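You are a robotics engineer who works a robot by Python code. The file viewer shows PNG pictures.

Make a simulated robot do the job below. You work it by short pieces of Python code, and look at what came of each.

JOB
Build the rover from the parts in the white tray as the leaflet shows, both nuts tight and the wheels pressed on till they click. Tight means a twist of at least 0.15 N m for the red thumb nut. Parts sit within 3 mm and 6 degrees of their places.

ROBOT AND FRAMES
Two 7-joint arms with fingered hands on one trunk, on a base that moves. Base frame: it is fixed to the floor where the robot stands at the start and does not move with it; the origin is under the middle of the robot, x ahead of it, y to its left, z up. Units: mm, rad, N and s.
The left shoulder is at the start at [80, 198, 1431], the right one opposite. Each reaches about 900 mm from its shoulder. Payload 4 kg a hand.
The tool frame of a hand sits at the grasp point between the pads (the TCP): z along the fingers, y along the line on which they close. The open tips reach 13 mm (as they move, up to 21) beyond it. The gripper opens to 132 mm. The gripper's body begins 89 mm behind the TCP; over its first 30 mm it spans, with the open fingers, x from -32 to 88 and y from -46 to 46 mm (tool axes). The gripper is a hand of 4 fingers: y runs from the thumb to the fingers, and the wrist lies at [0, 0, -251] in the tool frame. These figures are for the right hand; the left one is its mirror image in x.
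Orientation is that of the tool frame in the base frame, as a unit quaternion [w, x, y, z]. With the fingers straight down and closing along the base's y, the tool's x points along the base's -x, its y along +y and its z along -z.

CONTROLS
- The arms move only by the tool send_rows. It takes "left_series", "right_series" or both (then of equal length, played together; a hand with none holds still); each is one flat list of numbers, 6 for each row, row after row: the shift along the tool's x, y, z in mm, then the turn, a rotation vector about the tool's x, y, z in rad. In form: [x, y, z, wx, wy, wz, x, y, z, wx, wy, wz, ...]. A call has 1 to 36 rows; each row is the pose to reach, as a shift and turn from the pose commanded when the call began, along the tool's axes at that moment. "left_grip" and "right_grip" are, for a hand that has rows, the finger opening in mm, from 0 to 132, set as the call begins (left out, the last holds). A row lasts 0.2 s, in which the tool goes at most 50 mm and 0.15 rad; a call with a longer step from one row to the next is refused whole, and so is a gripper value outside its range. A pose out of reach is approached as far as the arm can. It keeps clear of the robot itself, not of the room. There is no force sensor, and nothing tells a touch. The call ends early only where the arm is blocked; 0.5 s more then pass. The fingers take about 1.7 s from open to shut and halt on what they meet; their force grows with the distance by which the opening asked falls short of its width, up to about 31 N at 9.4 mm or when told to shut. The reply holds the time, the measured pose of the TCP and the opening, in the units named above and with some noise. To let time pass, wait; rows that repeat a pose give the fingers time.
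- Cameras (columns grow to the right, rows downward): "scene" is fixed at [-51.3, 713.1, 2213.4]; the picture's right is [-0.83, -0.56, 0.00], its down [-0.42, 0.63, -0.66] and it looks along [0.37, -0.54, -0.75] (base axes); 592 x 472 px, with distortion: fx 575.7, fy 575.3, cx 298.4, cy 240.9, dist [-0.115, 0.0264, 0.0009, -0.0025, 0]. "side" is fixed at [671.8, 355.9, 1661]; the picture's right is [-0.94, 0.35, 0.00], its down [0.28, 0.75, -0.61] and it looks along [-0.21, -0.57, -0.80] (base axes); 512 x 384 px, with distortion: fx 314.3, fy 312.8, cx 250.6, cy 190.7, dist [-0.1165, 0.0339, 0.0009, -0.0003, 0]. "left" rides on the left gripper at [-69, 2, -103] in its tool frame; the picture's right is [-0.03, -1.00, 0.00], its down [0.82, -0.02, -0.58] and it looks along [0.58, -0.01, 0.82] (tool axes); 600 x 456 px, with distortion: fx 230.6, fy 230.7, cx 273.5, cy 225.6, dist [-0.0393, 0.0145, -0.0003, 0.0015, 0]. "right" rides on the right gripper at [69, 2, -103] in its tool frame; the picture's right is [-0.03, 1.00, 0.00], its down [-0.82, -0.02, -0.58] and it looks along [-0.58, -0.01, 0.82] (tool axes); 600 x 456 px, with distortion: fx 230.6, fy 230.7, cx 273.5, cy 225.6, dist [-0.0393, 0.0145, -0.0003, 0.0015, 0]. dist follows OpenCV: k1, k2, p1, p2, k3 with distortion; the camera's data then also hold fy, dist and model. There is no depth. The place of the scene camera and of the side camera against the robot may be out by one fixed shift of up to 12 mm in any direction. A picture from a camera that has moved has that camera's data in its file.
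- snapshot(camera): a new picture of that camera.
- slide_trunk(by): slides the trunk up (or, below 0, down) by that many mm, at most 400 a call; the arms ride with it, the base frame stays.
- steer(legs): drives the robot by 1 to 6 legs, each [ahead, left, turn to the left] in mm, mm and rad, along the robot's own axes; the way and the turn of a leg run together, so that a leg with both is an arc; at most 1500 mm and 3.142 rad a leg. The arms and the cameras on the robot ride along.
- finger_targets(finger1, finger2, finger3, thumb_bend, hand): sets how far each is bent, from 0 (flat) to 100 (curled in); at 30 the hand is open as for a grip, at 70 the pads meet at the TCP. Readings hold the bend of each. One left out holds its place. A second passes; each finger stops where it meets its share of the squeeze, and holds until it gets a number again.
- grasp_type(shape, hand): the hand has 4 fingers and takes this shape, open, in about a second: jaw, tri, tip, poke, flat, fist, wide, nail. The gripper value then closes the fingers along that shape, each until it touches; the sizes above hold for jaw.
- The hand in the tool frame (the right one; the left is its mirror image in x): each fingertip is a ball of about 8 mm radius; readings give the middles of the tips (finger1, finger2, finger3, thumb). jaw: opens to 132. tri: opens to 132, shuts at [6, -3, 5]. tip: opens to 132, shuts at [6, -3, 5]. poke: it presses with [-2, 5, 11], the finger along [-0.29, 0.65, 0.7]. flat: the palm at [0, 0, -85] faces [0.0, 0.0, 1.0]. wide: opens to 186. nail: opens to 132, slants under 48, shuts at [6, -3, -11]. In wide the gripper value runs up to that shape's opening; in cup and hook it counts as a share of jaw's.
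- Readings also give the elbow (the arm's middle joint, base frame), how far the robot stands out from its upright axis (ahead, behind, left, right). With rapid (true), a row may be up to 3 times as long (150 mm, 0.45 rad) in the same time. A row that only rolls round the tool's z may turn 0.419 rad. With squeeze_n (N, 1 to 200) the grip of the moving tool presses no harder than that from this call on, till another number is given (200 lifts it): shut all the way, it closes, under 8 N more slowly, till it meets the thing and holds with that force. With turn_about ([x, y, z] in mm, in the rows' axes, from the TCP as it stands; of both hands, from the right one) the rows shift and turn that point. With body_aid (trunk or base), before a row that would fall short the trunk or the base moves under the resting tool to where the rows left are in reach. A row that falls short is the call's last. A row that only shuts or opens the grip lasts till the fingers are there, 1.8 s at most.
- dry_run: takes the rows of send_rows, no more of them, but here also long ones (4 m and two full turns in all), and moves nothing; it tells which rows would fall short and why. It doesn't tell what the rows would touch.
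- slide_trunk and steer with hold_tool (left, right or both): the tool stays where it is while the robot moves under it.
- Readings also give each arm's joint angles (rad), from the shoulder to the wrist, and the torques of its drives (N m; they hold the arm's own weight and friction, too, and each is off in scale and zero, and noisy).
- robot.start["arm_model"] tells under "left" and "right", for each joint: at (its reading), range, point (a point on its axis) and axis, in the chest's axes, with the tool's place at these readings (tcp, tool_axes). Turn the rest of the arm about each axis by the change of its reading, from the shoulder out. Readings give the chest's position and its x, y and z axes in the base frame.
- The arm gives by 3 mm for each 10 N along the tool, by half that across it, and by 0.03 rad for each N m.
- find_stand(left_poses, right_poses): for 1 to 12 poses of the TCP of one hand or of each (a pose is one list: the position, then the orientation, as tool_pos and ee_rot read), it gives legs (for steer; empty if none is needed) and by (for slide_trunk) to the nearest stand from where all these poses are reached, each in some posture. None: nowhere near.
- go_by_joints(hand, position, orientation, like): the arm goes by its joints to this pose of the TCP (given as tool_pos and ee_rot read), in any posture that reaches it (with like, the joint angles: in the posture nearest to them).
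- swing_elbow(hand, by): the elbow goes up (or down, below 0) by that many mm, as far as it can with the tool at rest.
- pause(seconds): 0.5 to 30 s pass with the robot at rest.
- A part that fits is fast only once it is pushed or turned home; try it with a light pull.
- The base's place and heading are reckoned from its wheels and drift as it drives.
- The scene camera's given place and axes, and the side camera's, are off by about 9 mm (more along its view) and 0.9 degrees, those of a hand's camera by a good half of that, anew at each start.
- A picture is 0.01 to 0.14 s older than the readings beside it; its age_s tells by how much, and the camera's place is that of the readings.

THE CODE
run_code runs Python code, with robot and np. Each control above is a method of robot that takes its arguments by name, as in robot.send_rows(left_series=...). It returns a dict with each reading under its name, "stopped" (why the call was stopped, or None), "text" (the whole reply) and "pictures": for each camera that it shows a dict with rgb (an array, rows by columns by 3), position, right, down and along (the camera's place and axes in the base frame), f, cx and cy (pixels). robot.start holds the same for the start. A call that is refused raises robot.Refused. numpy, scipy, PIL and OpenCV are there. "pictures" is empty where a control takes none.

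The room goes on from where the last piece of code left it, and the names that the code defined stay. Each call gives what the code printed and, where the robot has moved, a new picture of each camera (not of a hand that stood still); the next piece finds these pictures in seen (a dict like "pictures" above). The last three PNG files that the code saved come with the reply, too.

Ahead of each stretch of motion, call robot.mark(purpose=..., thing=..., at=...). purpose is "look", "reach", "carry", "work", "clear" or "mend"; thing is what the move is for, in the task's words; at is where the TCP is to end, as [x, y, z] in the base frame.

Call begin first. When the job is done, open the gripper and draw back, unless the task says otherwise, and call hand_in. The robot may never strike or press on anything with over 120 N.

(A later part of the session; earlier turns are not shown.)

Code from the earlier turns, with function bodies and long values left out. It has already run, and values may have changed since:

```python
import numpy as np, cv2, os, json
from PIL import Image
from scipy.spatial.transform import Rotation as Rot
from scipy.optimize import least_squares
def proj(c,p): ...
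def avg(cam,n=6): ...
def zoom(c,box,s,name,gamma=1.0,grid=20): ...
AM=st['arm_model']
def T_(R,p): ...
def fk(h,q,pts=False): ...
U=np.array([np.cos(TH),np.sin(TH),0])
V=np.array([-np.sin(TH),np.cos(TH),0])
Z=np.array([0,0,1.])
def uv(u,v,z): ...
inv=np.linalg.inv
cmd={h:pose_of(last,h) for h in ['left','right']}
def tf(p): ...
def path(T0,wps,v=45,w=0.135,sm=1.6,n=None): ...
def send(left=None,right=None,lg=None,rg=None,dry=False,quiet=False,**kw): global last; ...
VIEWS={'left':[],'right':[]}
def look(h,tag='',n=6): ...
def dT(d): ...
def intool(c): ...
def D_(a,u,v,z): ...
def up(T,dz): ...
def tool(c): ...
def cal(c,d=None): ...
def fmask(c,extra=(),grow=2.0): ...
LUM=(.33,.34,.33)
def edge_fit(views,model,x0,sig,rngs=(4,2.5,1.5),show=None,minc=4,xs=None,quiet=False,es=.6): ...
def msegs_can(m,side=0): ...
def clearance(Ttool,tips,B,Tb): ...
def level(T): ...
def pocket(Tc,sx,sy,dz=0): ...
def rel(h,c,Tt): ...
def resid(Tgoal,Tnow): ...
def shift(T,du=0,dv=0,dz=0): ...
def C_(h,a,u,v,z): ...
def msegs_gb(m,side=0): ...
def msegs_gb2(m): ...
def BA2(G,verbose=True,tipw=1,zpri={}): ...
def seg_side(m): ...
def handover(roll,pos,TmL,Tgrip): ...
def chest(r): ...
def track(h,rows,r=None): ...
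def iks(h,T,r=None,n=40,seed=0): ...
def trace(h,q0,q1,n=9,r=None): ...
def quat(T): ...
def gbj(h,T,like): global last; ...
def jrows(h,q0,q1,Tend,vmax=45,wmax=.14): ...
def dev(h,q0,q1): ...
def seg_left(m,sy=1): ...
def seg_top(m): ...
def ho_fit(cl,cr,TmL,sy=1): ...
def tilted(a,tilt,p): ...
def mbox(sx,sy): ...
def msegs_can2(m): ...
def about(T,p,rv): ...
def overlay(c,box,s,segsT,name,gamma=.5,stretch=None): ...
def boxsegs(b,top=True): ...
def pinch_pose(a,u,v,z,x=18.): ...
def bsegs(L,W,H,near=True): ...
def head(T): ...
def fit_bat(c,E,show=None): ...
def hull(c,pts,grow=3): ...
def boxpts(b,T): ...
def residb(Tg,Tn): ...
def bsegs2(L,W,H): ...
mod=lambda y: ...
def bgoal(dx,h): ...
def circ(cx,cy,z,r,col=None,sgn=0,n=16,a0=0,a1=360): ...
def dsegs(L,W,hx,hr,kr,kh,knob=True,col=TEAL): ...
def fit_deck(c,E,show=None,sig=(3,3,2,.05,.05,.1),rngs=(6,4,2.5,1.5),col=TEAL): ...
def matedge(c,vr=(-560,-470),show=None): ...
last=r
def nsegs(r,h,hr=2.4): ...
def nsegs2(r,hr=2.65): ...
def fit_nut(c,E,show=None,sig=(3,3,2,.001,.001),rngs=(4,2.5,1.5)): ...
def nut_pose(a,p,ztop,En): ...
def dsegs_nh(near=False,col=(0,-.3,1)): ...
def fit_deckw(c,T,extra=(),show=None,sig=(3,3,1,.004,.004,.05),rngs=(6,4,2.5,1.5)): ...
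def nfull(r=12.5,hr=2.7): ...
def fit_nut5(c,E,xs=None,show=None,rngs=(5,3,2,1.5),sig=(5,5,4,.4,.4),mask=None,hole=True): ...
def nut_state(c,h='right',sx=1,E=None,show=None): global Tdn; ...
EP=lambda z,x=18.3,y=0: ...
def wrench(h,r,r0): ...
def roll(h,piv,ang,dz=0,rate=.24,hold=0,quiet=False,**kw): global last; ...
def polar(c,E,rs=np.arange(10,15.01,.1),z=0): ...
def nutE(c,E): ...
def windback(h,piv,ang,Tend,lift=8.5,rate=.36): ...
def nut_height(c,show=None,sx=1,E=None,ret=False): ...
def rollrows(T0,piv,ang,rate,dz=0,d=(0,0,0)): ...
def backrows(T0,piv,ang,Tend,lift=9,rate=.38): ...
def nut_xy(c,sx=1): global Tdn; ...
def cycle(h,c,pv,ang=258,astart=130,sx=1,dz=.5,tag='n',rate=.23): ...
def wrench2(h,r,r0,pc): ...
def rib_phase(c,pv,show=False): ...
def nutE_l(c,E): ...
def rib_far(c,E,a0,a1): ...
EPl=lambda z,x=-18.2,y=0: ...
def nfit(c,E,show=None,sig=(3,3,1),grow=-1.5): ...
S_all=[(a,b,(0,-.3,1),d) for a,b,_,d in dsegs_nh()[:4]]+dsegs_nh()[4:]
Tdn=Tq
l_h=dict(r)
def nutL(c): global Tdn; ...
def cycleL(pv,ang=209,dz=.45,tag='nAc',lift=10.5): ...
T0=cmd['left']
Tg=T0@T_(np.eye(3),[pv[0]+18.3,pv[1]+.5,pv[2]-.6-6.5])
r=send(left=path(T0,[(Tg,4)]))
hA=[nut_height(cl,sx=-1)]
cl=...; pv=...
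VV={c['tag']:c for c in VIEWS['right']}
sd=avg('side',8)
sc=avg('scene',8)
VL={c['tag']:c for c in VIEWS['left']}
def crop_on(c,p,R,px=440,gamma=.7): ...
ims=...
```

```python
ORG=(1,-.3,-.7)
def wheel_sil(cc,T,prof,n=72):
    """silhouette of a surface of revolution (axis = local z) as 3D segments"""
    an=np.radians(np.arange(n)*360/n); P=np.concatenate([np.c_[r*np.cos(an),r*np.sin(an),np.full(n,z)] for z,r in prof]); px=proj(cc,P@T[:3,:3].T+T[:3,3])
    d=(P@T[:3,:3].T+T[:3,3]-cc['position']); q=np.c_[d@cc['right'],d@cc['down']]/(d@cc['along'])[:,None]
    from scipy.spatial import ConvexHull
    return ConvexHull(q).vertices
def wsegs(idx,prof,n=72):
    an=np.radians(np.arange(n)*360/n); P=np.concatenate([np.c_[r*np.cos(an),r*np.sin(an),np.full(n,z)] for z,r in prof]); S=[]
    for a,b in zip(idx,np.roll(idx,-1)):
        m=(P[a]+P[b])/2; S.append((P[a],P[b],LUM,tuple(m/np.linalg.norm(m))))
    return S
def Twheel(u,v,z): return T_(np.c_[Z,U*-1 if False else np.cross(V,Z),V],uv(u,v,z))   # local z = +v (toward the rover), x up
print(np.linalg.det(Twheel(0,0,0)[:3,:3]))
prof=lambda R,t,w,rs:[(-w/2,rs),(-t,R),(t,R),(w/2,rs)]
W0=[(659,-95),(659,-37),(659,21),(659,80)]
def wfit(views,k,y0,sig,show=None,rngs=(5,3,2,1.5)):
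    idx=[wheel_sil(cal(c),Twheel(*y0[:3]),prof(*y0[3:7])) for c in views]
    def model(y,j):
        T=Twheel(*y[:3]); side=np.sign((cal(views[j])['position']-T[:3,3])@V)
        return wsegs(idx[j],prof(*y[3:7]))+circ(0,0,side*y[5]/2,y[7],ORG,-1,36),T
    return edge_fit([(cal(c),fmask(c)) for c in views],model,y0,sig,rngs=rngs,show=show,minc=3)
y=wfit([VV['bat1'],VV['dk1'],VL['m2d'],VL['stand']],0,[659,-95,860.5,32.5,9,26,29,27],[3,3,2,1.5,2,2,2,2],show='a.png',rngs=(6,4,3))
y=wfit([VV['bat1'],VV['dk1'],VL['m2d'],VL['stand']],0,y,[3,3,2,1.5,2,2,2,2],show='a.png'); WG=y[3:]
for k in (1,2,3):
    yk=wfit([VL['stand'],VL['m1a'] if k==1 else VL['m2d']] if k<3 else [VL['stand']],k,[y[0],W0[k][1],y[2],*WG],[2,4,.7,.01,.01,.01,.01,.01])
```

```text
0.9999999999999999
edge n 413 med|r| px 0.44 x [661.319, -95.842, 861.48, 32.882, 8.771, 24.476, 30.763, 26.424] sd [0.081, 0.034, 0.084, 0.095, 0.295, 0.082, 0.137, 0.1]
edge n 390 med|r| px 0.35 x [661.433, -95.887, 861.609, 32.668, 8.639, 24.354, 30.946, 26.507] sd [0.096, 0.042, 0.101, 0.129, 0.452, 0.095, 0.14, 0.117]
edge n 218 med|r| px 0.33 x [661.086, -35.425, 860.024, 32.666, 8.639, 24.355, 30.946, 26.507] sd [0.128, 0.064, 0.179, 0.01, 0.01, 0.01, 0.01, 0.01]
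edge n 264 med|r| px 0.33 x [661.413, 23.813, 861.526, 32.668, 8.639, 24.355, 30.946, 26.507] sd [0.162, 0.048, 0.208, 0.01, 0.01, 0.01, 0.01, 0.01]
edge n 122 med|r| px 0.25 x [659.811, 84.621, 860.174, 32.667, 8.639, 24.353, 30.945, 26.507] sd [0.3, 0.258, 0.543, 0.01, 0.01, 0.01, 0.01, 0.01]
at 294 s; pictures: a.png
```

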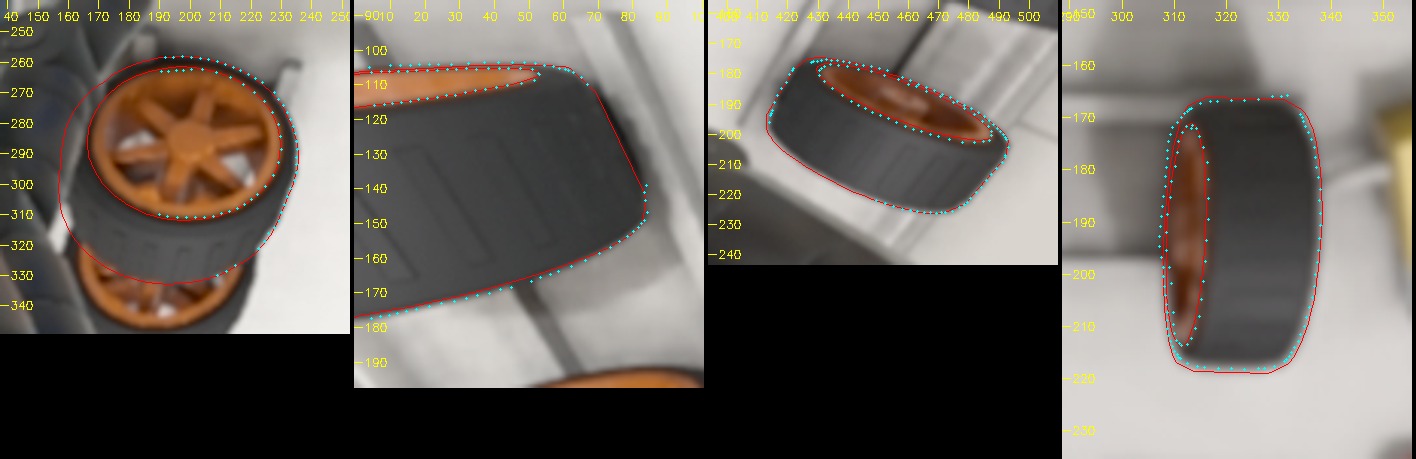

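```python
print(np.round(robot.start['arm_model']['right']['range'],2).tolist(),np.round(robot.start['arm_model']['left']['range'],2).tolist())
WP=[uv(661.3,v,861.3) for v in (-95.8,-35.6,24.0,84.3)]
BETA=np.radians(13)
def Wgrip(beta=BETA,s=-1.5):
    """tool pose in the wheel frame (wheel z toward the rover, x up)"""
    return dT([0,0,s,0,0,0])@dT([0,0,0,0,-beta,0])@dT([0,0,-4.5,0,0,0])
def Wat(p,rho=0): return T_(np.c_[Z,np.cross(V,Z),V],p)@dT([0,0,0,0,0,np.radians(rho)])
Tp=Wat(WP[0])@Wgrip(); print(tf(Tp[:3,2]).round(2),tf(Tp[:3,0]).round(2),tf(Tp[:3,1]).round(2))
def shifted(r,dz):
    r=dict(r); r['chest position']=list(np.array(r['chest position'])+[0,0,dz]); return r
def plan_check(dz,ph,pitch=0):
    r=shifted(last,dz); print('--- trunk',dz,'holder',ph,pitch)
    T=cmd['right']; wps=[D_(90,600,-560,935),Wat(WP[0]-V*230+Z*45)@Wgrip(np.radians(40)),Wat(WP[0]-V*60)@Wgrip()]
    for k in range(4):
        s=1 if k%2==0 else -1; ps=uv(ph[0]+62.6*s,ph[1]-65,ph[2]-14.8)
        wps+=[Wat(WP[k])@Wgrip(),Wat(WP[k]+Z*25-V*20)@Wgrip(),Wat(ps-V*80,-47*s)@Wgrip(),Wat(ps,-47*s)@Wgrip(),Wat(ps-V*70,-47*s)@Wgrip(),Wat(WP[min(k+1,3)]-V*100)@Wgrip()]
    track('right',path(T,wps),r)
    H=lambda a:about(D_(a,*ph),uv(*ph),-V*np.radians(pitch))
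    track('left',path(cmd['left'],[D_(95,561,-445,853),D_(95,561,-445,900),H(50),H(0),H(90),H(180),D_(180,561,-445,900)]),r)
print(last['chest position'],tf((Wat(WP[0],-47)@Wgrip())[:3,0]).round(2))
for dz in (-80,-130):
    for ph,pitch in [((520,-230,930),0),((520,-230,930),20),((500,-150,930),25)]: plan_check(dz,ph,pitch)
```

```text
[[-1.87, 1.87], [-1.15, 2.16], [-0.45, 1.66], [0.03, 2.57], [-2.86, 2.86], [-2.86, 2.86], [-3.0, 3.0]] [[-1.87, 1.87], [-1.15, 2.16], [-0.45, 1.66], [0.03, 2.57], [-2.86, 2.86], [-2.86, 2.86], [-3.0, 3.0]]
[ 0.    0.97 -0.22] [-0.    0.22  0.97] [ 1. -0.  0.]
[138.5, -185.7, 1402.3] [-0.71  0.22  0.66]
--- trunk -80 holder (520, -230, 930) 0
right n 103 err 26.3 q [-0.27, 0.57, 0.24, 0.28, 1.91, -1.45, -0.02] min [-0.42, -0.44, -0.21, 0.04, 0.88, -2.85, -0.3] max [0.56, 0.91, 1.51, 1.24, 2.51, -1.27, 1.59] elbow [ 417. -336. 1092.]
left n 54 err 4.3 q [-0.86, 0.67, 0.79, 0.04, 0.57, -1.81, 2.99] min [-0.87, -0.45, 0.57, 0.04, 0.57, -2.59, 0.15] max [-0.6, 0.67, 1.65, 1.01, 1.06, -1.81, 2.99] elbow [ 367. -214. 1207.]
--- trunk -80 holder (520, -230, 930) 20
right n 103 err 26.3 q [-0.27, 0.57, 0.24, 0.28, 1.91, -1.45, -0.02] min [-0.42, -0.44, -0.21, 0.04, 0.88, -2.85, -0.3] max [0.56, 0.91, 1.51, 1.24, 2.51, -1.27, 1.59] elbow [ 417. -336. 1092.]
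left n 54 err 4.7 q [-0.86, 0.67, 0.79, 0.04, 0.57, -1.81, 2.99] min [-0.87, -0.7, 0.58, 0.04, 0.44, -2.19, -0.08] max [-0.74, 0.67, 1.59, 1.38, 0.64, -1.81, 2.99] elbow [ 367. -214. 1207.]
--- trunk -80 holder (500, -150, 930) 25
right n 96 err 120.4 q [-0.27, 1.15, -0.42, 0.09, 2.0, -1.44, -0.3] min [-0.43, -0.72, -0.44, 0.04, 0.88, -2.64, -0.39] max [0.52, 1.23, 1.62, 0.95, 2.24, -1.27, 1.3] elbow [ 469. -321. 1153.]
left n 56 err 4.6 q [-0.86, 0.67, 0.79, 0.04, 0.57, -1.81, 2.99] min [-0.87, -0.98, 0.58, 0.04, 0.37, -2.19, -0.28] max [-0.61, 0.67, 1.58, 1.72, 0.64, -1.81, 2.99] elbow [ 367. -214. 1207.]
--- trunk -130 holder (520, -230, 930) 0
right n 103 err 40.7 q [-0.27, 0.32, 0.63, 0.31, 1.86, -1.48, 0.17] min [-0.42, -0.54, 0.4, 0.04, 0.96, -2.85, -0.21] max [0.53, 0.54, 1.65, 0.74, 2.45, -1.3, 1.61] elbow [ 392. -343. 1046.]
left n 54 err 25.5 q [-0.85, 0.65, 0.9, 0.04, 0.64, -1.92, 2.99] min [-0.87, -0.41, 0.73, 0.04, 0.64, -2.8, 0.33] max [-0.58, 0.65, 1.65, 0.91, 1.24, -1.92, 2.99] elbow [ 367. -208. 1172.]
--- trunk -130 holder (520, -230, 930) 20
right n 103 err 40.7 q [-0.27, 0.32, 0.63, 0.31, 1.86, -1.48, 0.17] min [-0.42, -0.54, 0.4, 0.04, 0.96, -2.85, -0.21] max [0.53, 0.54, 1.65, 0.74, 2.45, -1.3, 1.61] elbow [ 392. -343. 1046.]
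left n 54 err 20.1 q [-0.85, 0.65, 0.9, 0.04, 0.64, -1.92, 2.99] min [-0.87, -0.74, 0.73, 0.04, 0.51, -2.4, 0.03] max [-0.74, 0.65, 1.65, 1.39, 0.72, -1.92, 2.99] elbow [ 367. -208. 1172.]
--- trunk -130 holder (500, -150, 930) 25
right n 96 err 1.6 q [-0.27, 0.33, 0.58, 0.38, 1.85, -1.48, 0.2] min [-0.43, -0.84, 0.39, 0.17, 0.96, -2.85, -0.32] max [0.52, 0.51, 1.65, 1.04, 2.52, -1.29, 1.7] elbow [ 389. -344. 1038.]
left n 56 err 20.0 q [-0.85, 0.65, 0.9, 0.04, 0.64, -1.92, 2.99] min [-0.87, -1.04, 0.73, 0.04, 0.44, -2.35, -0.18] max [-0.61, 0.65, 1.65, 1.78, 0.72, -1.92, 2.99] elbow [ 367. -208. 1172.]
at 294 s; pictures: none, as the robot has not moved
```

```python
def ik2(h,Tc,q0):
    rg=np.array(AM[h]['range']); q0=np.clip(q0,rg[:,0]+.02,rg[:,1]-.02); mid=rg.mean(1); sp=rg[:,1]-rg[:,0]
    def f(q):
        T=fk(h,q); return np.r_[T[:3,3]-Tc[:3,3],300*Rot.from_matrix(T[:3,:3].T@Tc[:3,:3]).as_rotvec(),1.*(q-q0),.8*((q-mid)/sp*2)**3]
    s=least_squares(f,q0,bounds=(rg[:,0]+.01,rg[:,1]-.01)); return s.x,np.linalg.norm(s.fun[:6])
def track(h,rows,r=None,q=None):
    r=r or last; q=np.array(r[h+'_joint angles']) if q is None else q; Ci=inv(chest(r)); out=[];es=[]
    for T in rows:
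        q,e=ik2(h,Ci@T,q); out.append(q); es.append(e)
    out=np.array(out); P=fk(h,q,True)[1]; P=P@chest(r)[:3,:3].T+chest(r)[:3,3]; k=int(np.argmax(es))
    print(h,'n',len(rows),'err',round(es[k],1),('at',tf(rows[k][:3,3]).round(0).tolist()) if es[k]>1 else '','min',out.min(0).round(2).tolist(),'max',out.max(0).round(2).tolist())
    return out
def plan_check(dz,ph,pitch=0):
    r=shifted(last,dz); print('--- trunk',dz,'holder',ph,pitch)
    T=cmd['right']; wps=[D_(90,600,-560,935),Wat(WP[0]-V*230+Z*45)@Wgrip(np.radians(40)),Wat(WP[0]-V*60)@Wgrip()]
    H=lambda a:about(D_(a,*ph),uv(*ph),-V*np.radians(pitch))
    for k in range(4):
        s=1 if k%2==0 else -1; ps=(H(0)@np.array([62.6*s,65,14.8,1]))[:3]; rho=-47*s+pitch
        wps+=[Wat(WP[k])@Wgrip(),Wat(WP[k]+Z*25-V*20)@Wgrip(),Wat(ps-V*80,rho)@Wgrip(),Wat(ps,rho)@Wgrip(),Wat(ps-V*70,rho)@Wgrip(),Wat(WP[min(k+1,3)]-V*100)@Wgrip()]
    track('right',path(T,wps),r)
    track('left',path(cmd['left'],[D_(95,561,-445,853),D_(95,561,-445,900),H(50),H(0),H(90),H(180),D_(170,561,-445,900)]),r)
print(tf((about(D_(0,0,0,0),uv(0,0,0),-V*.3))[:3,2]).round(2), tf((D_(0,0,0,0)@np.array([0,65,0,1]))[:3]).round(1))
for dz in (-80,-130):
    for ph,pitch in [((520,-230,930),0),((520,-200,930),15)]: plan_check(dz,ph,pitch)
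def pq(T): return list(map(float,T[:3,3]))+list(map(float,np.roll(Rot.from_matrix(T[:3,:3]).as_quat(),1)))
d=robot.find_stand(right_poses=[pq(Wat(WP[k])@Wgrip()) for k in (0,3)],left_poses=[pq(D_(0,520,-230,930)),pq(D_(180,520,-230,930))]); print(d['text'])
```

```text
[ 0.3  -0.   -0.96] [  0. -65.   0.]
--- trunk -80 holder (520, -230, 930) 0
right n 103 err 26.3 ('at', [462.0, -362.0, 915.0]) min [-0.42, -0.44, -0.21, 0.04, 0.9, -2.85, -0.15] max [0.56, 0.91, 1.51, 1.12, 2.51, -1.27, 1.59]
left n 54 err 0.0  min [-0.87, -0.41, 0.35, 0.33, 0.64, -2.57, 0.12] max [-0.6, 0.68, 1.58, 0.99, 1.04, -1.95, 2.99]
--- trunk -80 holder (520, -200, 930) 15
right n 99 err 80.0 ('at', [464.0, -291.0, 900.0]) min [-0.43, -0.37, -0.44, 0.04, 0.9, -2.85, -0.31] max [0.52, 1.23, 1.35, 1.15, 2.44, -1.28, 1.77]
left n 55 err 0.0  min [-0.87, -0.6, 0.35, 0.33, 0.64, -2.37, -0.07] max [-0.63, 0.68, 1.34, 1.45, 0.77, -1.95, 2.99]
--- trunk -130 holder (520, -230, 930) 0
right n 103 err 40.7 ('at', [461.0, -361.0, 916.0]) min [-0.42, -0.54, 0.2, 0.04, 1.03, -2.85, -0.04] max [0.53, 0.57, 1.65, 1.08, 2.53, -1.31, 1.61]
left n 54 err 21.4 ('at', [521.0, -235.0, 929.0]) min [-0.87, -0.41, 0.53, 0.11, 0.72, -2.79, 0.31] max [-0.58, 0.63, 1.65, 0.91, 1.23, -2.11, 2.99]
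--- trunk -130 holder (520, -200, 930) 15
right n 99 err 26.4 ('at', [470.0, -334.0, 900.0]) min [-0.43, -0.49, 0.21, 0.04, 1.03, -2.85, 0.19] max [0.52, 0.55, 1.6, 1.09, 2.54, -1.31, 1.84]
left n 55 err 3.1 ('at', [531.0, -263.0, 922.0]) min [-0.87, -0.65, 0.53, 0.24, 0.66, -2.56, 0.07] max [-0.63, 0.63, 1.65, 1.42, 0.87, -2.11, 2.99]
legs: [[225.0, 0.0, 0.0]]
by: -100.0
at 294 s; pictures: scene, side
```

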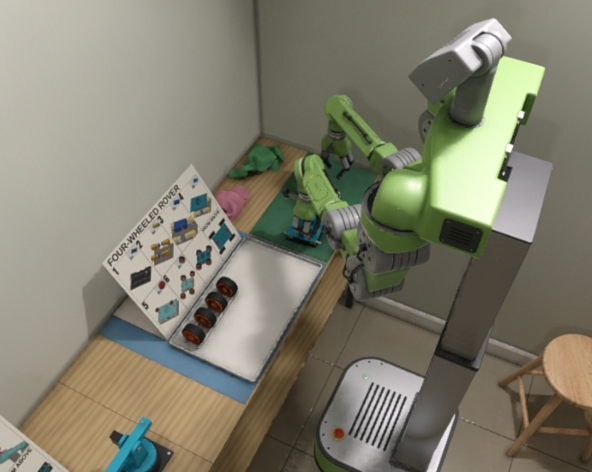

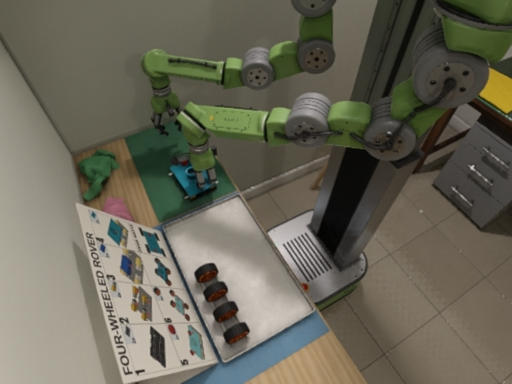

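```python
print(np.round(AM['right']['point'],0).tolist(),np.round(AM['right']['axis'],2).tolist(),np.round(AM['right']['at'],2).tolist())
def best_ik(h,T,r,n=6,seed=0):
    rg=np.array(AM[h]['range']); mid=rg.mean(1); sp=rg[:,1]-rg[:,0]; Tc=inv(chest(r))@T; rs=np.random.RandomState(seed); best=None
    def f(q):
        X=fk(h,q); return np.r_[X[:3,3]-Tc[:3,3],300*Rot.from_matrix(X[:3,:3].T@Tc[:3,:3]).as_rotvec(),1.*((q-mid)/sp*2)**5]
    lo=rg[:,0]+.01; hi=rg[:,1]-.01; hi=hi.copy(); hi[5]=-.05
    for i in range(n):
        q0=np.array([rs.uniform(-.6,.6),rs.uniform(-.3,.6),rs.uniform(.1,1.2),rs.uniform(.4,1.6),rs.uniform(.5,2.3),-2,rs.uniform(-2,2)])
        s=least_squares(f,q0,bounds=(lo,hi))
        if best is None or s.cost<best.cost: best=s
    return best.x,np.linalg.norm(best.fun[:6]),np.minimum(best.x-rg[:,0],rg[:,1]-best.x).min()
for k in (0,3): print(k,robot.find_stand(right_poses=[pq(Wat(WP[k])@Wgrip())])['text'].replace('\n',' '))
for dz in (-80,-130,-180):
    r=shifted(last,dz)
    for k in (0,3):
        q,e,m=best_ik('right',Wat(WP[k])@Wgrip(),r,n=3); print(dz,'pick',k,q.round(2),round(e,1),round(m,2))
```

```text
[[77.0, -197.0, 100.0], [77.0, -197.0, 0.0], [-25.0, -165.0, -130.0], [80.0, -198.0, -261.0], [179.0, -229.0, -248.0], [354.0, -285.0, -153.0], [355.0, -285.0, -223.0]] [[0.0, -0.0, -1.0], [-0.3, -0.95, -0.0], [-0.3, -0.95, -0.0], [-0.3, -0.95, -0.0], [0.85, -0.27, 0.46], [0.87, 0.02, -0.5], [0.0, -0.0, -1.0]] [0.31, -0.69, 1.17, 1.56, 1.9, 2.8, 0.03]
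0 legs: [] by: -400.0
3 legs: [[225.0, 0.0, 0.0]] by: -100.0
-80 pick 0 [-0.11  0.48  0.09  0.67  1.89 -1.67  0.2 ] 0.0 0.55
-80 pick 3 [-0.46  0.92 -0.21  0.33  1.93 -1.21 -0.15] 14.0 0.24
-130 pick 0 [-0.11  0.3   0.33  0.79  1.88 -1.72  0.41] 0.0 0.76
-130 pick 3 [-0.46  0.7   0.01  0.57  1.82 -1.26  0.14] 0.0 0.46
-180 pick 0 [-0.11  0.16  0.63  0.75  1.89 -1.75  0.54] 0.0 0.72
-180 pick 3 [-0.46  0.55  0.16  0.79  1.72 -1.31  0.4 ] 0.0 0.61
at 294 s; pictures: scene, side
```

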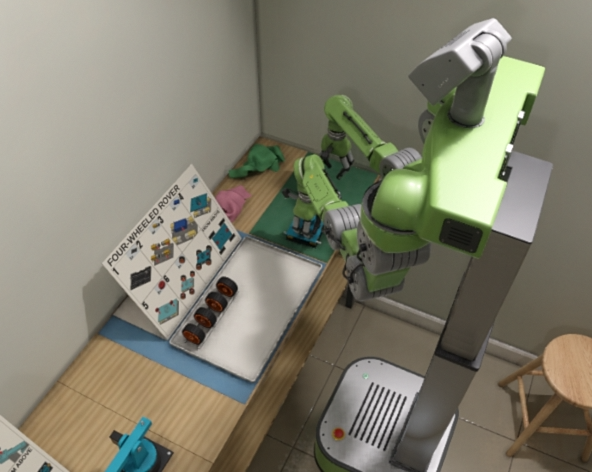

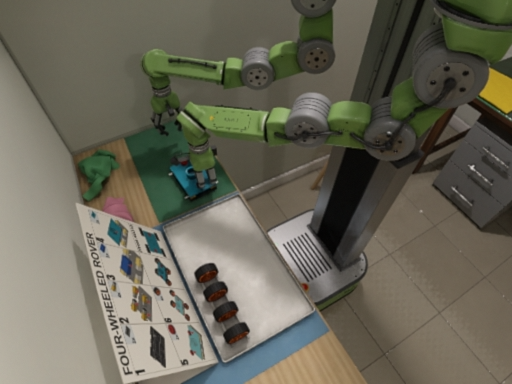

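```python
import inspect,time
print(hA,pv)
cl,pv,z=cycleL(pv,tag='A3')
print(hA,pv,z)
```

```text
[np.float64(17.02719765074644), np.float64(16.67371444488915), np.float64(16.31130372444138)] [-18.88544067  -2.20523464  11.69908002]
A3 tcp above deck 27.47 nut top 15.85 lat -0.96 scale 0.007
  F tool [ 2.   0.6 -6.5] M at contact [0.011 0.019 0.098] dtau [0.27, -3.05, -1.88, -1.17, -0.24, 0.31, 0.09]
  nut [-19.1  -0.2  11.3] tips [-17.5, 8.9, 4.8] [-19.4, -10.1, 5.3] q [-0.83, 0.31, 0.99, 0.07, 0.48, -1.62, 2.76] deck [ 561.9 -446.1  853.1] 275.4 t 300.8
[np.float64(17.02719765074644), np.float64(16.67371444488915), np.float64(16.31130372444138)] [-19.05621665  -0.22158209  11.33978515] 15.850826373613609
at 301 s; pictures: scene, side
```

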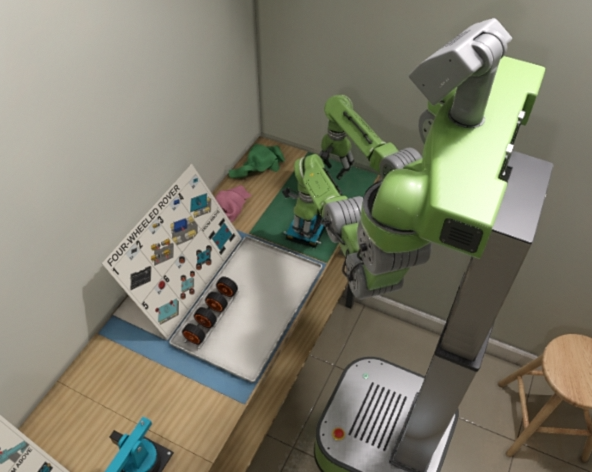

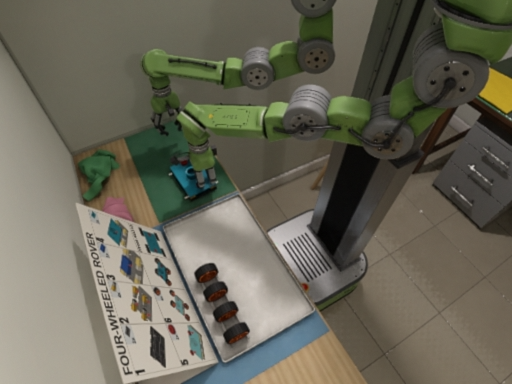

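```python
hA.append(z)
robot.mark(purpose='work',thing='left red thumb nut',at=cmd['left'][:3,3].round(1).tolist())
cl,pv,z=cycleL(pv,tag='A4'); hA.append(z)
print(np.round(hA,2),pv, last['stopped'])
```

```text
A4 tcp above deck 27.02 nut top 15.44 lat -0.93 scale 0.005
  F tool [ 1.7  0.7 -7.8] M at contact [0.009 0.013 0.101] dtau [0.18, -3.75, -3.11, -1.39, -0.09, 0.27, 0.09]
  nut [-19.    0.3  10.8] tips [-18.3, 10.1, 4.7] [-16.7, -8.8, 5.1] q [-0.83, 0.32, 1.0, 0.03, 0.47, -1.6, 2.75] deck [ 561.9 -445.8  853.7] 275.3 t 307.6
[17.03 16.67 16.31 15.85 15.44] [-18.98781943   0.26889324  10.80915644] None
at 308 s; pictures: scene, side
```

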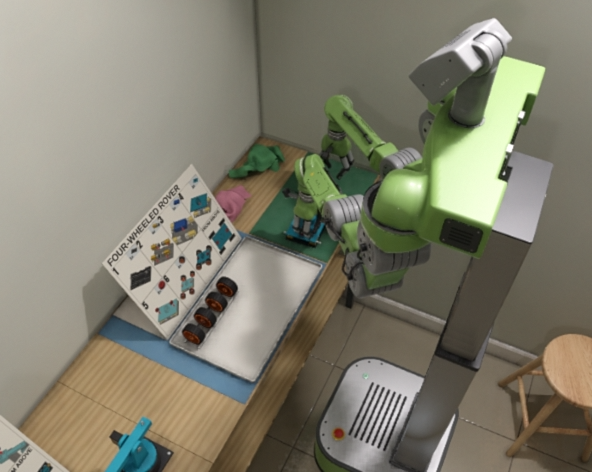

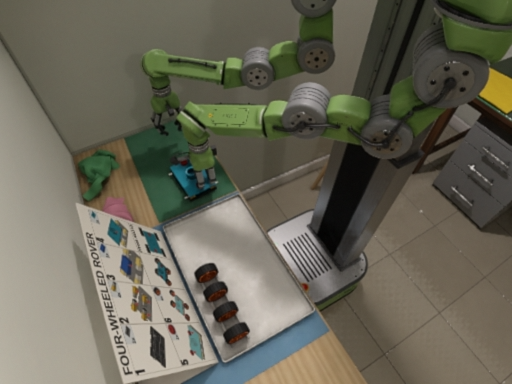

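```python
cl,pv,z=cycleL(pv,tag='A5'); hA.append(z)
print(np.round(hA,2),pv, last['stopped'])
```

```text
A5 tcp above deck 26.59 nut top 14.97 lat -0.95 scale 0.003
  F tool [ 2.   1.  -8.8] M at contact [0.003 0.012 0.096] dtau [0.25, -4.33, -2.99, -1.63, -0.07, 0.36, 0.08]
  nut [-19.2   0.5  10.4] tips [-18.3, 10.1, 4.7] [-16.7, -8.8, 5.1] q [-0.83, 0.33, 0.99, 0.02, 0.47, -1.6, 2.76] deck [ 562.3 -446.9  853.5] 275.1 t 314.5
[17.03 16.67 16.31 15.85 15.44 14.97] [-19.19930778   0.46947467  10.41847173] None
at 314 s; pictures: scene, side
```

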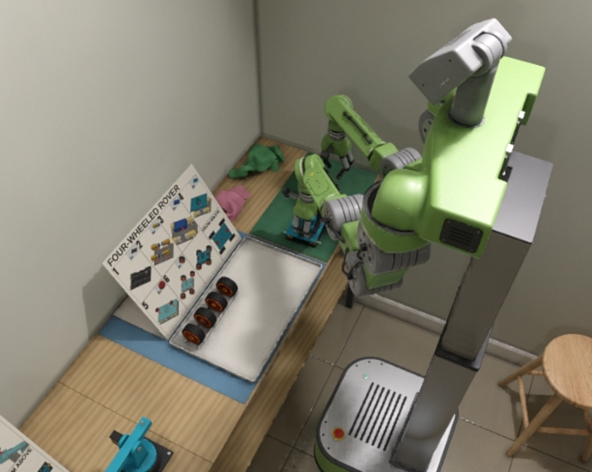

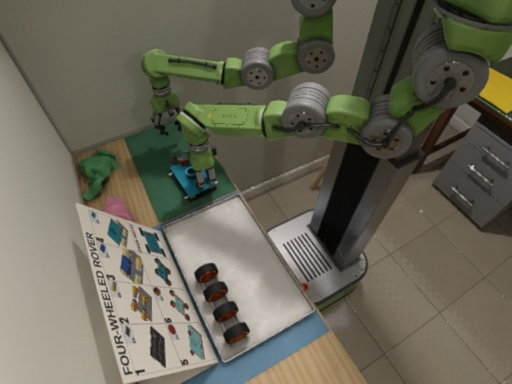

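```python
cl,pv,z=cycleL(pv,tag='A6'); hA.append(z)
print(np.round(hA,2),pv, last['stopped'])
```

```text
A6 tcp above deck 26.42 nut top 14.61 lat -0.91 scale 0.005
  F tool [ 2.7  0.7 -8.7] M at contact [0.029 0.024 0.108] dtau [0.25, -3.19, -3.27, -1.77, -0.38, 0.37, 0.1]
  nut [-18.6   0.2  10.3] tips [-18.3, 10.1, 4.7] [-16.7, -8.8, 5.1] q [-0.83, 0.33, 0.99, 0.03, 0.47, -1.6, 2.75] deck [ 563.4 -446.8  854. ] 275.0 t 321.3
[17.03 16.67 16.31 15.85 15.44 14.97 14.61] [-18.5949686    0.16016482  10.2706047 ] None
at 321 s; pictures: scene, side
```

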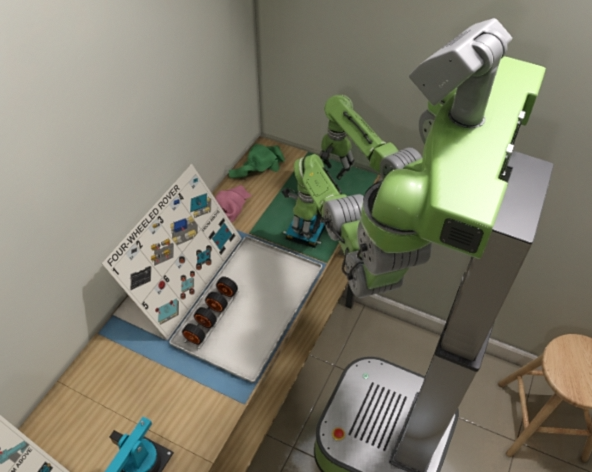

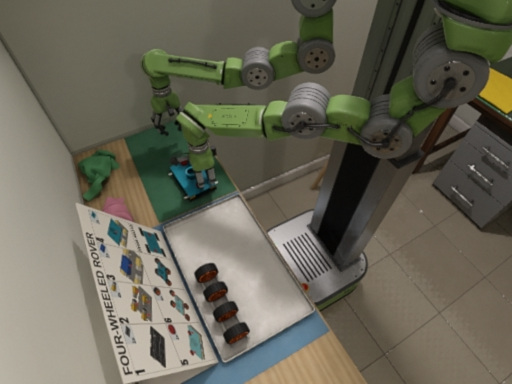

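```python
cl,pv,z=cycleL(pv,tag='A7',dz=.3); hA.append(z)
print(np.round(hA,2),pv, last['stopped'])
from PIL import Image
Image.fromarray(cl['rgb']).resize((1200,912),Image.LANCZOS).save('a7.png')
```

```text
A7 tcp above deck 26.18 nut top 14.62 lat -0.87 scale 0.004
  F tool [ 2.9  1.6 -9.2] M at contact [0.002 0.001 0.038] dtau [0.33, -3.1, -3.26, -1.57, -0.07, 0.52, 0.01]
  nut [-19.2   0.7  10.1] tips [-18.3, 10.1, 4.7] [-16.7, -8.8, 5.1] q [-0.83, 0.32, 0.99, 0.03, 0.47, -1.59, 2.75] deck [ 563.6 -446.1  854. ] 274.6 t 328.4
[17.03 16.67 16.31 15.85 15.44 14.97 14.61 14.62] [-19.2024714    0.7473968   10.14899375] None
at 328 s; pictures: scene, side, a7.png
```

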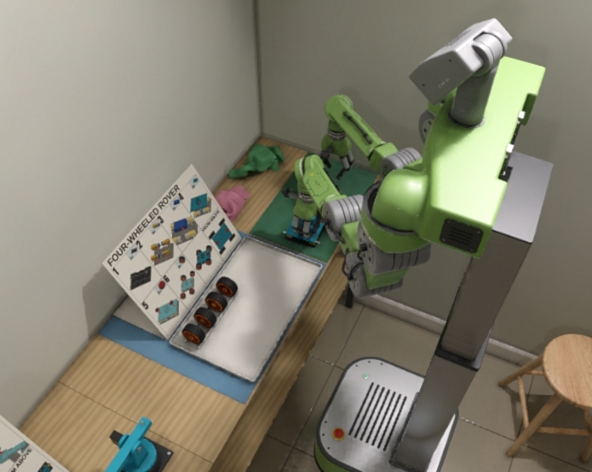

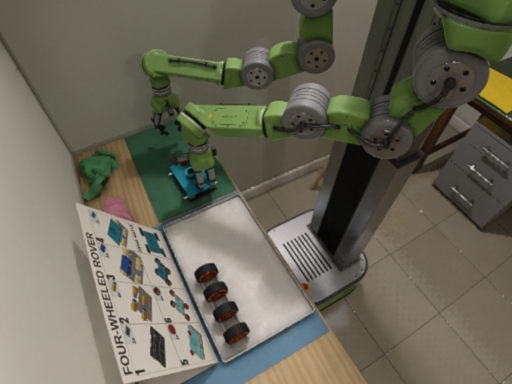

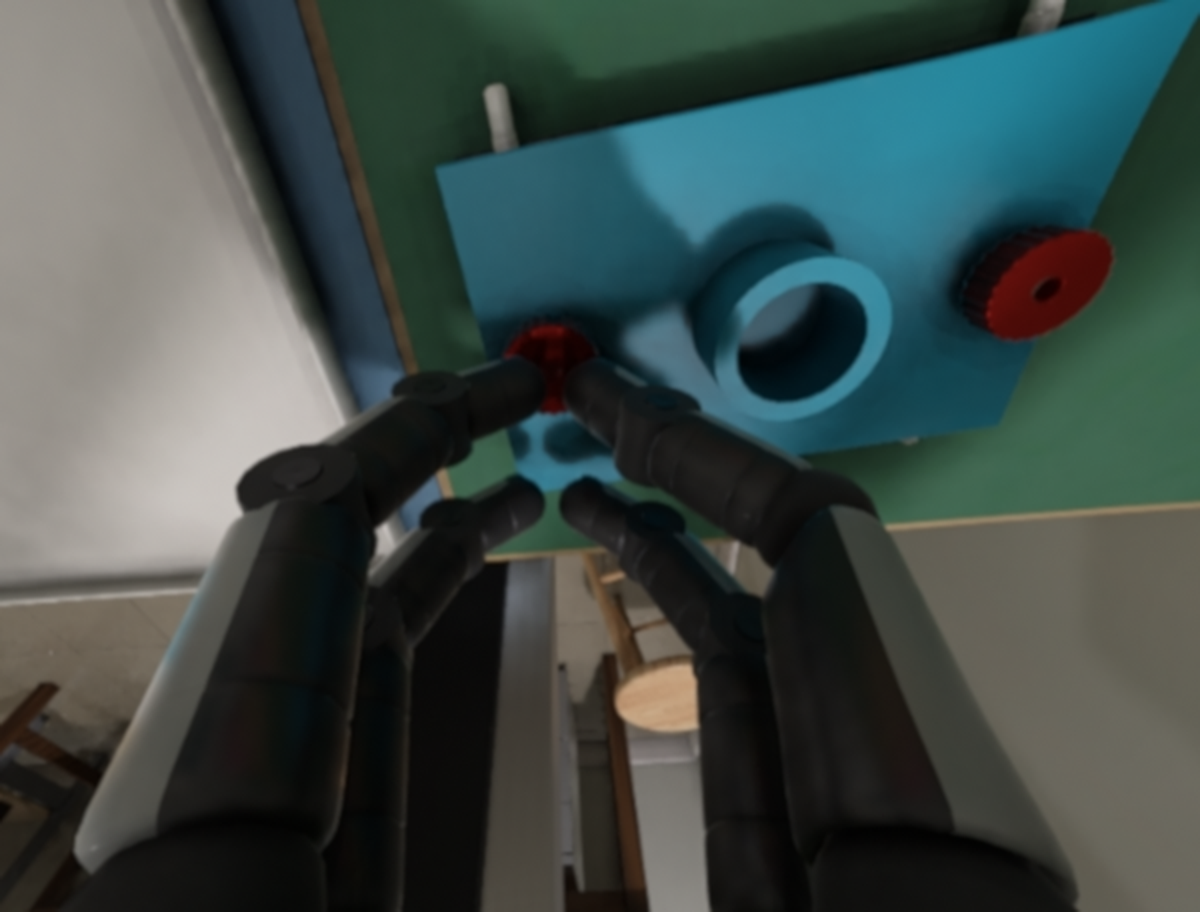

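```python
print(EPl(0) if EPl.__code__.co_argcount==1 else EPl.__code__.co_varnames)
print({k:v for k,v in last.items() if k not in('text','pictures')})
```

```text
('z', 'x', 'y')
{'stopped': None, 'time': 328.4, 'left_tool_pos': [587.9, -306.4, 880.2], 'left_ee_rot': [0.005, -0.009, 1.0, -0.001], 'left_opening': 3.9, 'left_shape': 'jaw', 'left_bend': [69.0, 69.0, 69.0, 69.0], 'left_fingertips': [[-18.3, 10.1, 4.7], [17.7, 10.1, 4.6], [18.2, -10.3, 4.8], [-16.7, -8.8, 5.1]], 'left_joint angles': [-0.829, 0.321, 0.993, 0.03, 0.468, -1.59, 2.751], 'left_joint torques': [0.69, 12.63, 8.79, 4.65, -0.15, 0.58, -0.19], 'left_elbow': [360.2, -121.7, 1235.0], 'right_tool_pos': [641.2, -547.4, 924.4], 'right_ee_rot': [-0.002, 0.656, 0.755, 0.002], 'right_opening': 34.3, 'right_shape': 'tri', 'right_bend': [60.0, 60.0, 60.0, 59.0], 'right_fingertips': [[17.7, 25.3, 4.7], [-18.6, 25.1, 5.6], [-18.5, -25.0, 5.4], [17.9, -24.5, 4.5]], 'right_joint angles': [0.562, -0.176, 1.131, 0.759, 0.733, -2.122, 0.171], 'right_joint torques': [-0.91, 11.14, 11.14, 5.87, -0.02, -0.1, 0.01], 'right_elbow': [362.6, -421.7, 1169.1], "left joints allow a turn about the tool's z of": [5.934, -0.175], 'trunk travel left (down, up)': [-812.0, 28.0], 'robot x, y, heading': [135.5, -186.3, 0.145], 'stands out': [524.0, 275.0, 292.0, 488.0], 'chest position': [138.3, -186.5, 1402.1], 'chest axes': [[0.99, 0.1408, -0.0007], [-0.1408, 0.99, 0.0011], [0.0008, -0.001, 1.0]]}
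at 328 s; pictures: none, as the robot has not moved
```

```python
pn=(Tdn@np.array([-59.2,.2,14.6,1]))[:3]
off=cmd['left'][:3,3]-tool(cl)[:3,3]; print('cmd-meas',tf(off), 'nut',tf(pn))
a0=head(Tdn)-180+38
Tp=nut_pose(a0,pn,pn[2],EPl(0.3,-18.3))
Tp[:2,3]+=off[:2]*0.5
T0=cmd['left']
rows=path(T0,[(up(T0,11),6),(up(Tp,16),20),(Tp,5)],w=.14)
print(len(rows),[tf(T[:3,3]).round(1).tolist() for T in rows])
track('left',rows)
robot.mark(purpose='reach',thing='left red thumb nut',at=Tp[:3,3].round(1).tolist())
r=send(left=rows[:2],quiet=True)
r=send(left=rows[2:],lg=33,squeeze_n=24)
cl=look('left','Ap0'); p2=nutL(cl); print('nut in tool (at h17)',p2.round(1), r['left_fingertips'])
l_p=r
Image.fromarray(cl['rgb']).resize((1200,912),Image.LANCZOS).save('a7.png')
```

```text
cmd-meas [-0.2488238   1.29204917 -5.27282844] nut [ 559.0330265  -386.84703501  867.78530034]
12 [[539.5, -383.9, 876.8], [539.5, -383.9, 881.8], [540.1, -383.1, 885.2], [541.3, -381.1, 885.4], [542.6, -379.0, 885.1], [544.0, -376.8, 884.7], [545.3, -374.7, 884.4], [546.3, -373.1, 882.8], [546.5, -372.7, 878.7], [546.5, -372.7, 873.9], [546.5, -372.7, 869.7], [546.5, -372.7, 868.1]]
left n 12 err 0.0  min [-0.82, 0.3, 0.57, 0.28, 0.53, -1.89, 2.13] max [-0.8, 0.33, 0.84, 0.62, 0.61, -1.72, 2.82]
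left uvz [ 547.  -373.1  869. ] meas-cmd [ 0.5 -0.3  0.9] [0.003 0.005 0.001] open 32.3 q [-0.8, 0.3, 0.92, 0.16, 0.49, -1.64, 2.04] tau [0.4, 15.34, 12.69, 7.07, -0.09, 0.11, -0.18]
t 331.8 stopped None [] trunk [-812.0, 28.0]
nut in tool (at h17) [-18.1  -0.1  -2.7] [[-17.3, 23.8, 4.8], [17.6, 24.0, 4.5], [17.4, -24.5, 4.8], [-17.6, -24.6, 5.3]]
at 332 s; pictures: scene, left, side, a7.png
```

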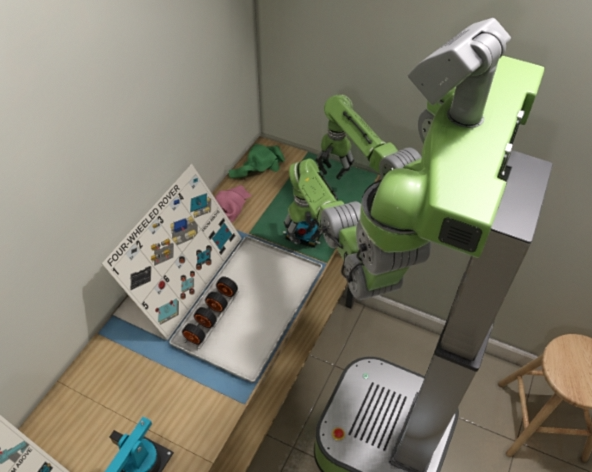

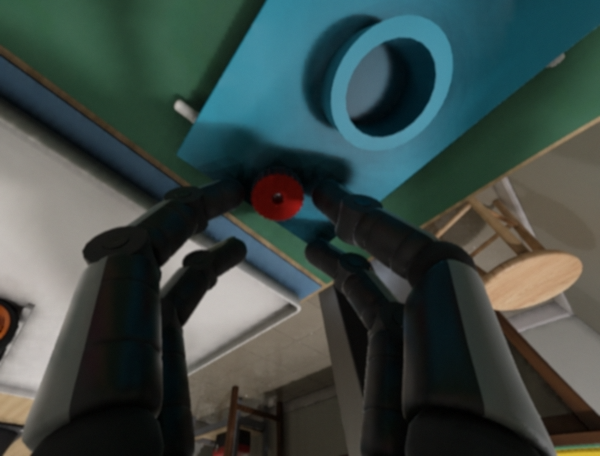

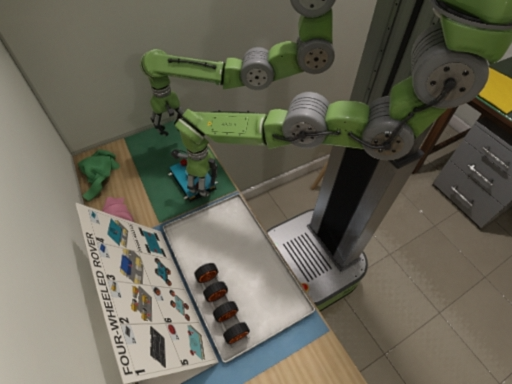

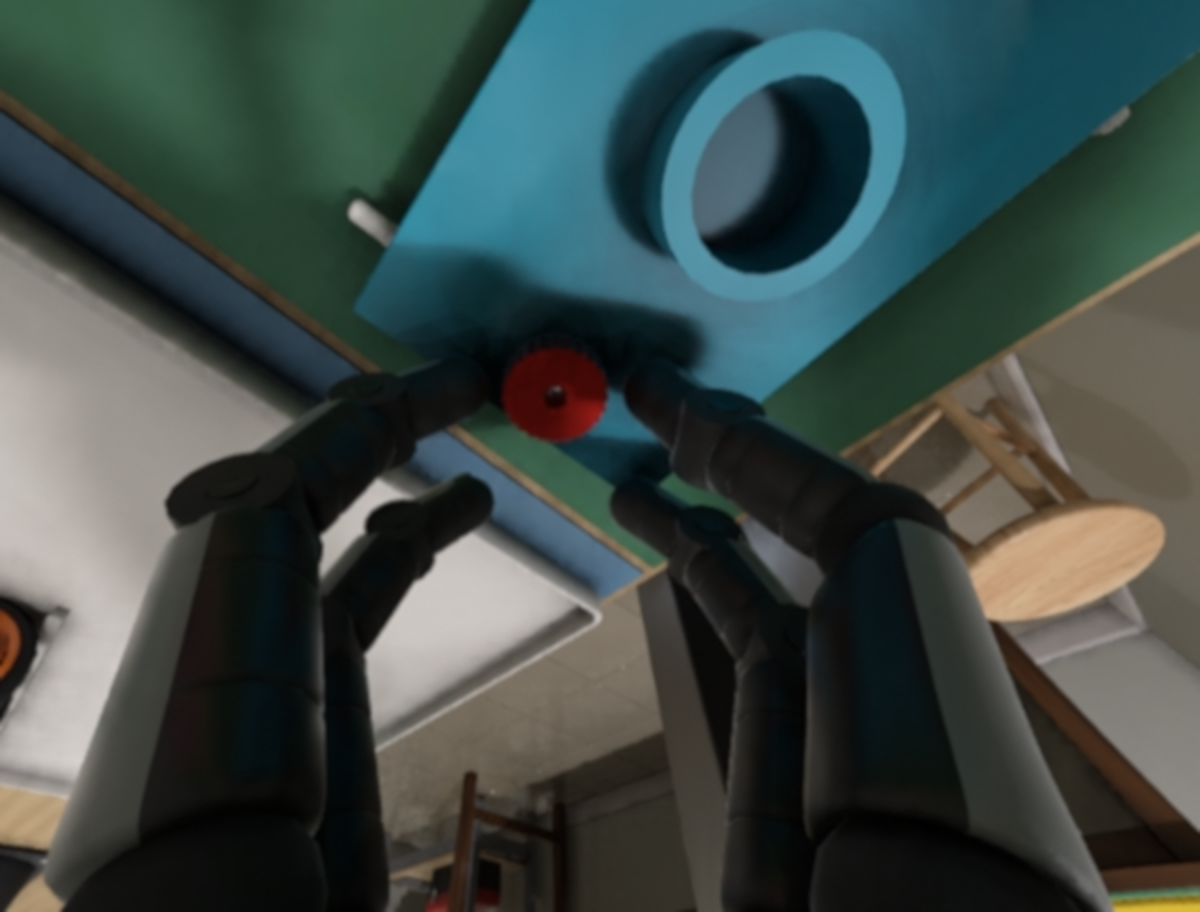

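```python
z=nut_height(cl,sx=-1)
robot.mark(purpose='work',thing='left red thumb nut',at=cmd['left'][:3,3].round(1).tolist())
T0=cmd['left']
r=send(left=[T0],lg=0,squeeze_n=24)
print(r['left_fingertips'],r['left_bend']); wrench2('left',r,l_p,[-18,0,5])
cl=look('left','Ap1'); p2=nutL(cl); print('nut in tool (at h17)',p2.round(1))
Image.fromarray(cl['rgb']).resize((1200,912),Image.LANCZOS).save('a7.png')
```

```text
Ap0 tcp above deck 14.25 nut top 13.4 lat -0.86 scale 0.019
left uvz [ 547.  -372.9  869. ] meas-cmd [ 0.5 -0.1  0.9] [0.003 0.005 0.001] open 16.2 q [-0.8, 0.3, 0.92, 0.16, 0.49, -1.64, 2.04] tau [0.05, 15.64, 12.5, 6.59, -0.08, -0.01, -0.19]
t 332.9 stopped None [] trunk [-812.0, 28.0]
[[-17.8, 19.9, 5.1], [17.8, 11.1, 5.3], [18.1, -10.7, 5.4], [-18.2, -18.6, 5.9]] [63.0, 68.0, 68.0, 64.0]
  F tool [-0.8  0.4  0.3] M at contact [ 0.013 -0.006 -0.005] dtau [-0.35, 0.3, -0.19, -0.48, 0.01, -0.12, -0.01]
nut in tool (at h17) [-18.3  -0.1  -2.8]
at 333 s; pictures: scene, left, side, a7.png
```

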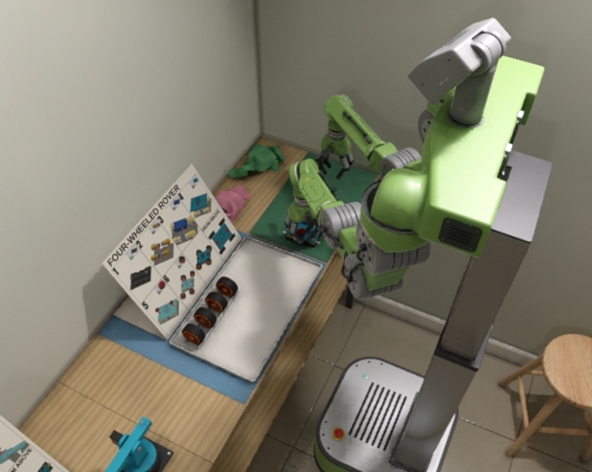

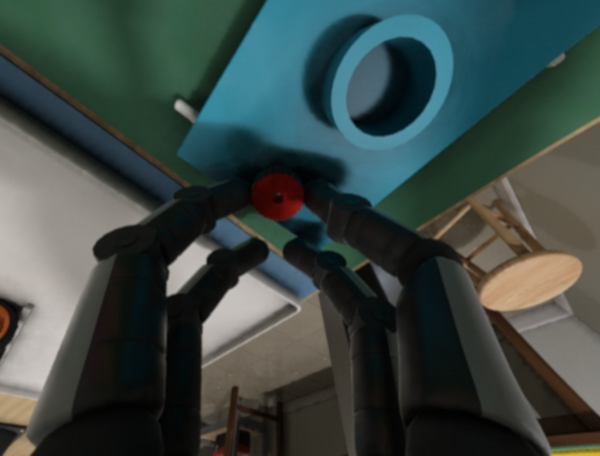

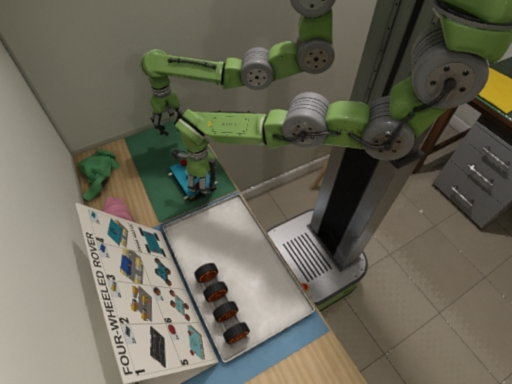

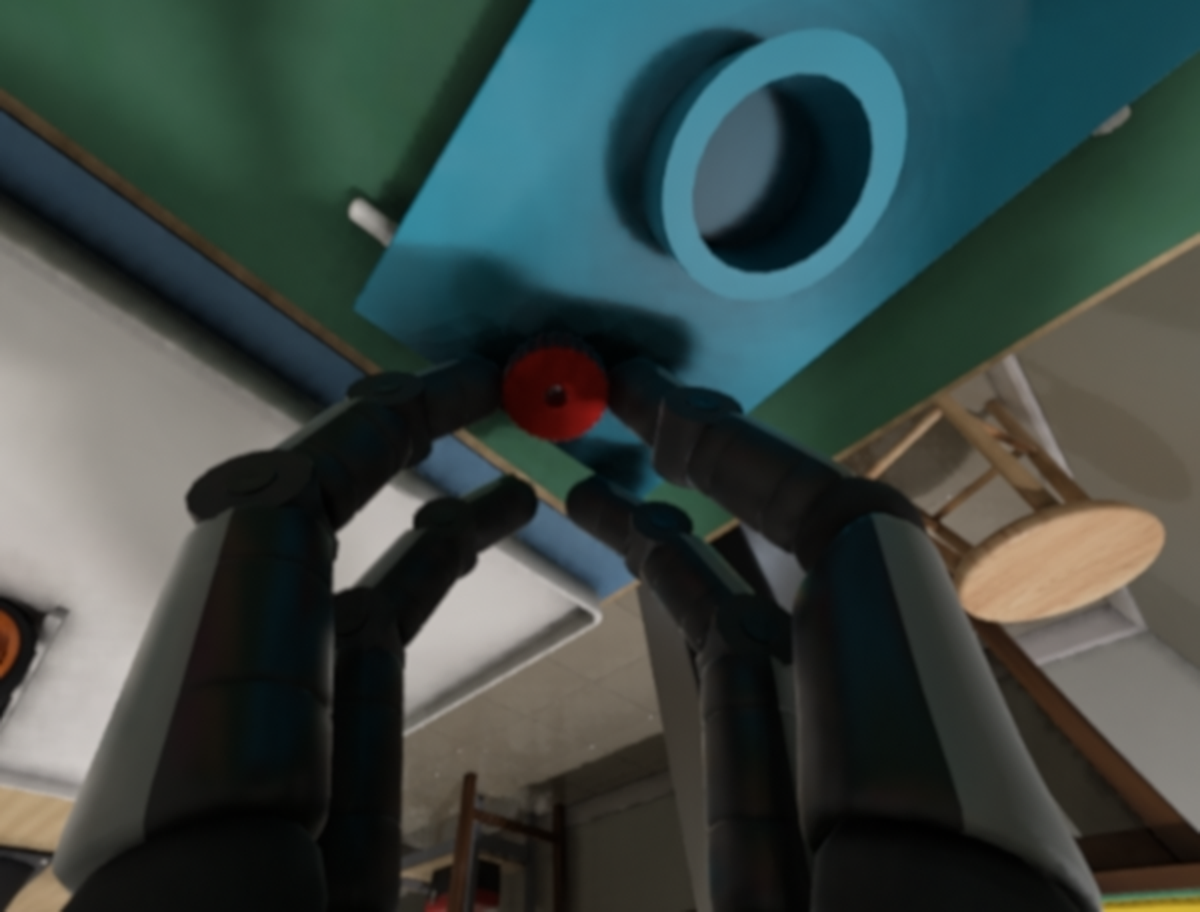

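```python
T0=cmd['left']; piv=np.array([-18.2,-.1,0])
rows=[up(T0,-d) for d in (.4,.9,1.5,2.1,2.6,3)]
rows+=rollrows(rows[-1],piv,np.radians(28),.08)
r=send(left=rows,lg=0,squeeze_n=200)
print(r['left_fingertips'],r['left_bend']); wrench2('left',r,l_p,[-18,0,5])
print([robot.snapshot(camera='left').get('left_joint torques') for i in range(2)])
cl=look('left','Ap2'); p2=nutL(cl); print('nut in tool (at h17)',p2.round(1),'deck',tf(Tdn[:3,3]).round(1),round(head(Tdn),1))
Image.fromarray(cl['rgb']).resize((1200,912),Image.LANCZOS).save('a7.png')
```

```text
left uvz [ 553.4 -368.2  865.8] meas-cmd [-0.8  0.3  0.7] [-0.001  0.001  0.003] open 14.9 q [-0.78, 0.31, 0.84, 0.25, 0.51, -1.67, 1.55] tau [0.03, 14.21, 10.9, 6.14, -0.12, 0.23, -0.31]
t 336.1 stopped None [] trunk [-812.0, 28.0]
[[-17.7, 18.7, 3.4], [18.0, 4.9, 3.1], [17.8, -4.9, 3.4], [-19.4, -16.5, 4.1]] [65.0, 72.0, 72.0, 64.0]
  F tool [ 1.2 -0.4 -4.1] M at contact [ 0.005 -0.008 -0.138] dtau [-0.37, -1.13, -1.79, -0.93, -0.03, 0.12, -0.13]
[None, None]
nut in tool (at h17) [-18.2   0.4  -5.3] deck [ 563.2 -444.9  854.2] 274.3
at 336 s; pictures: scene, left, side, a7.png
```

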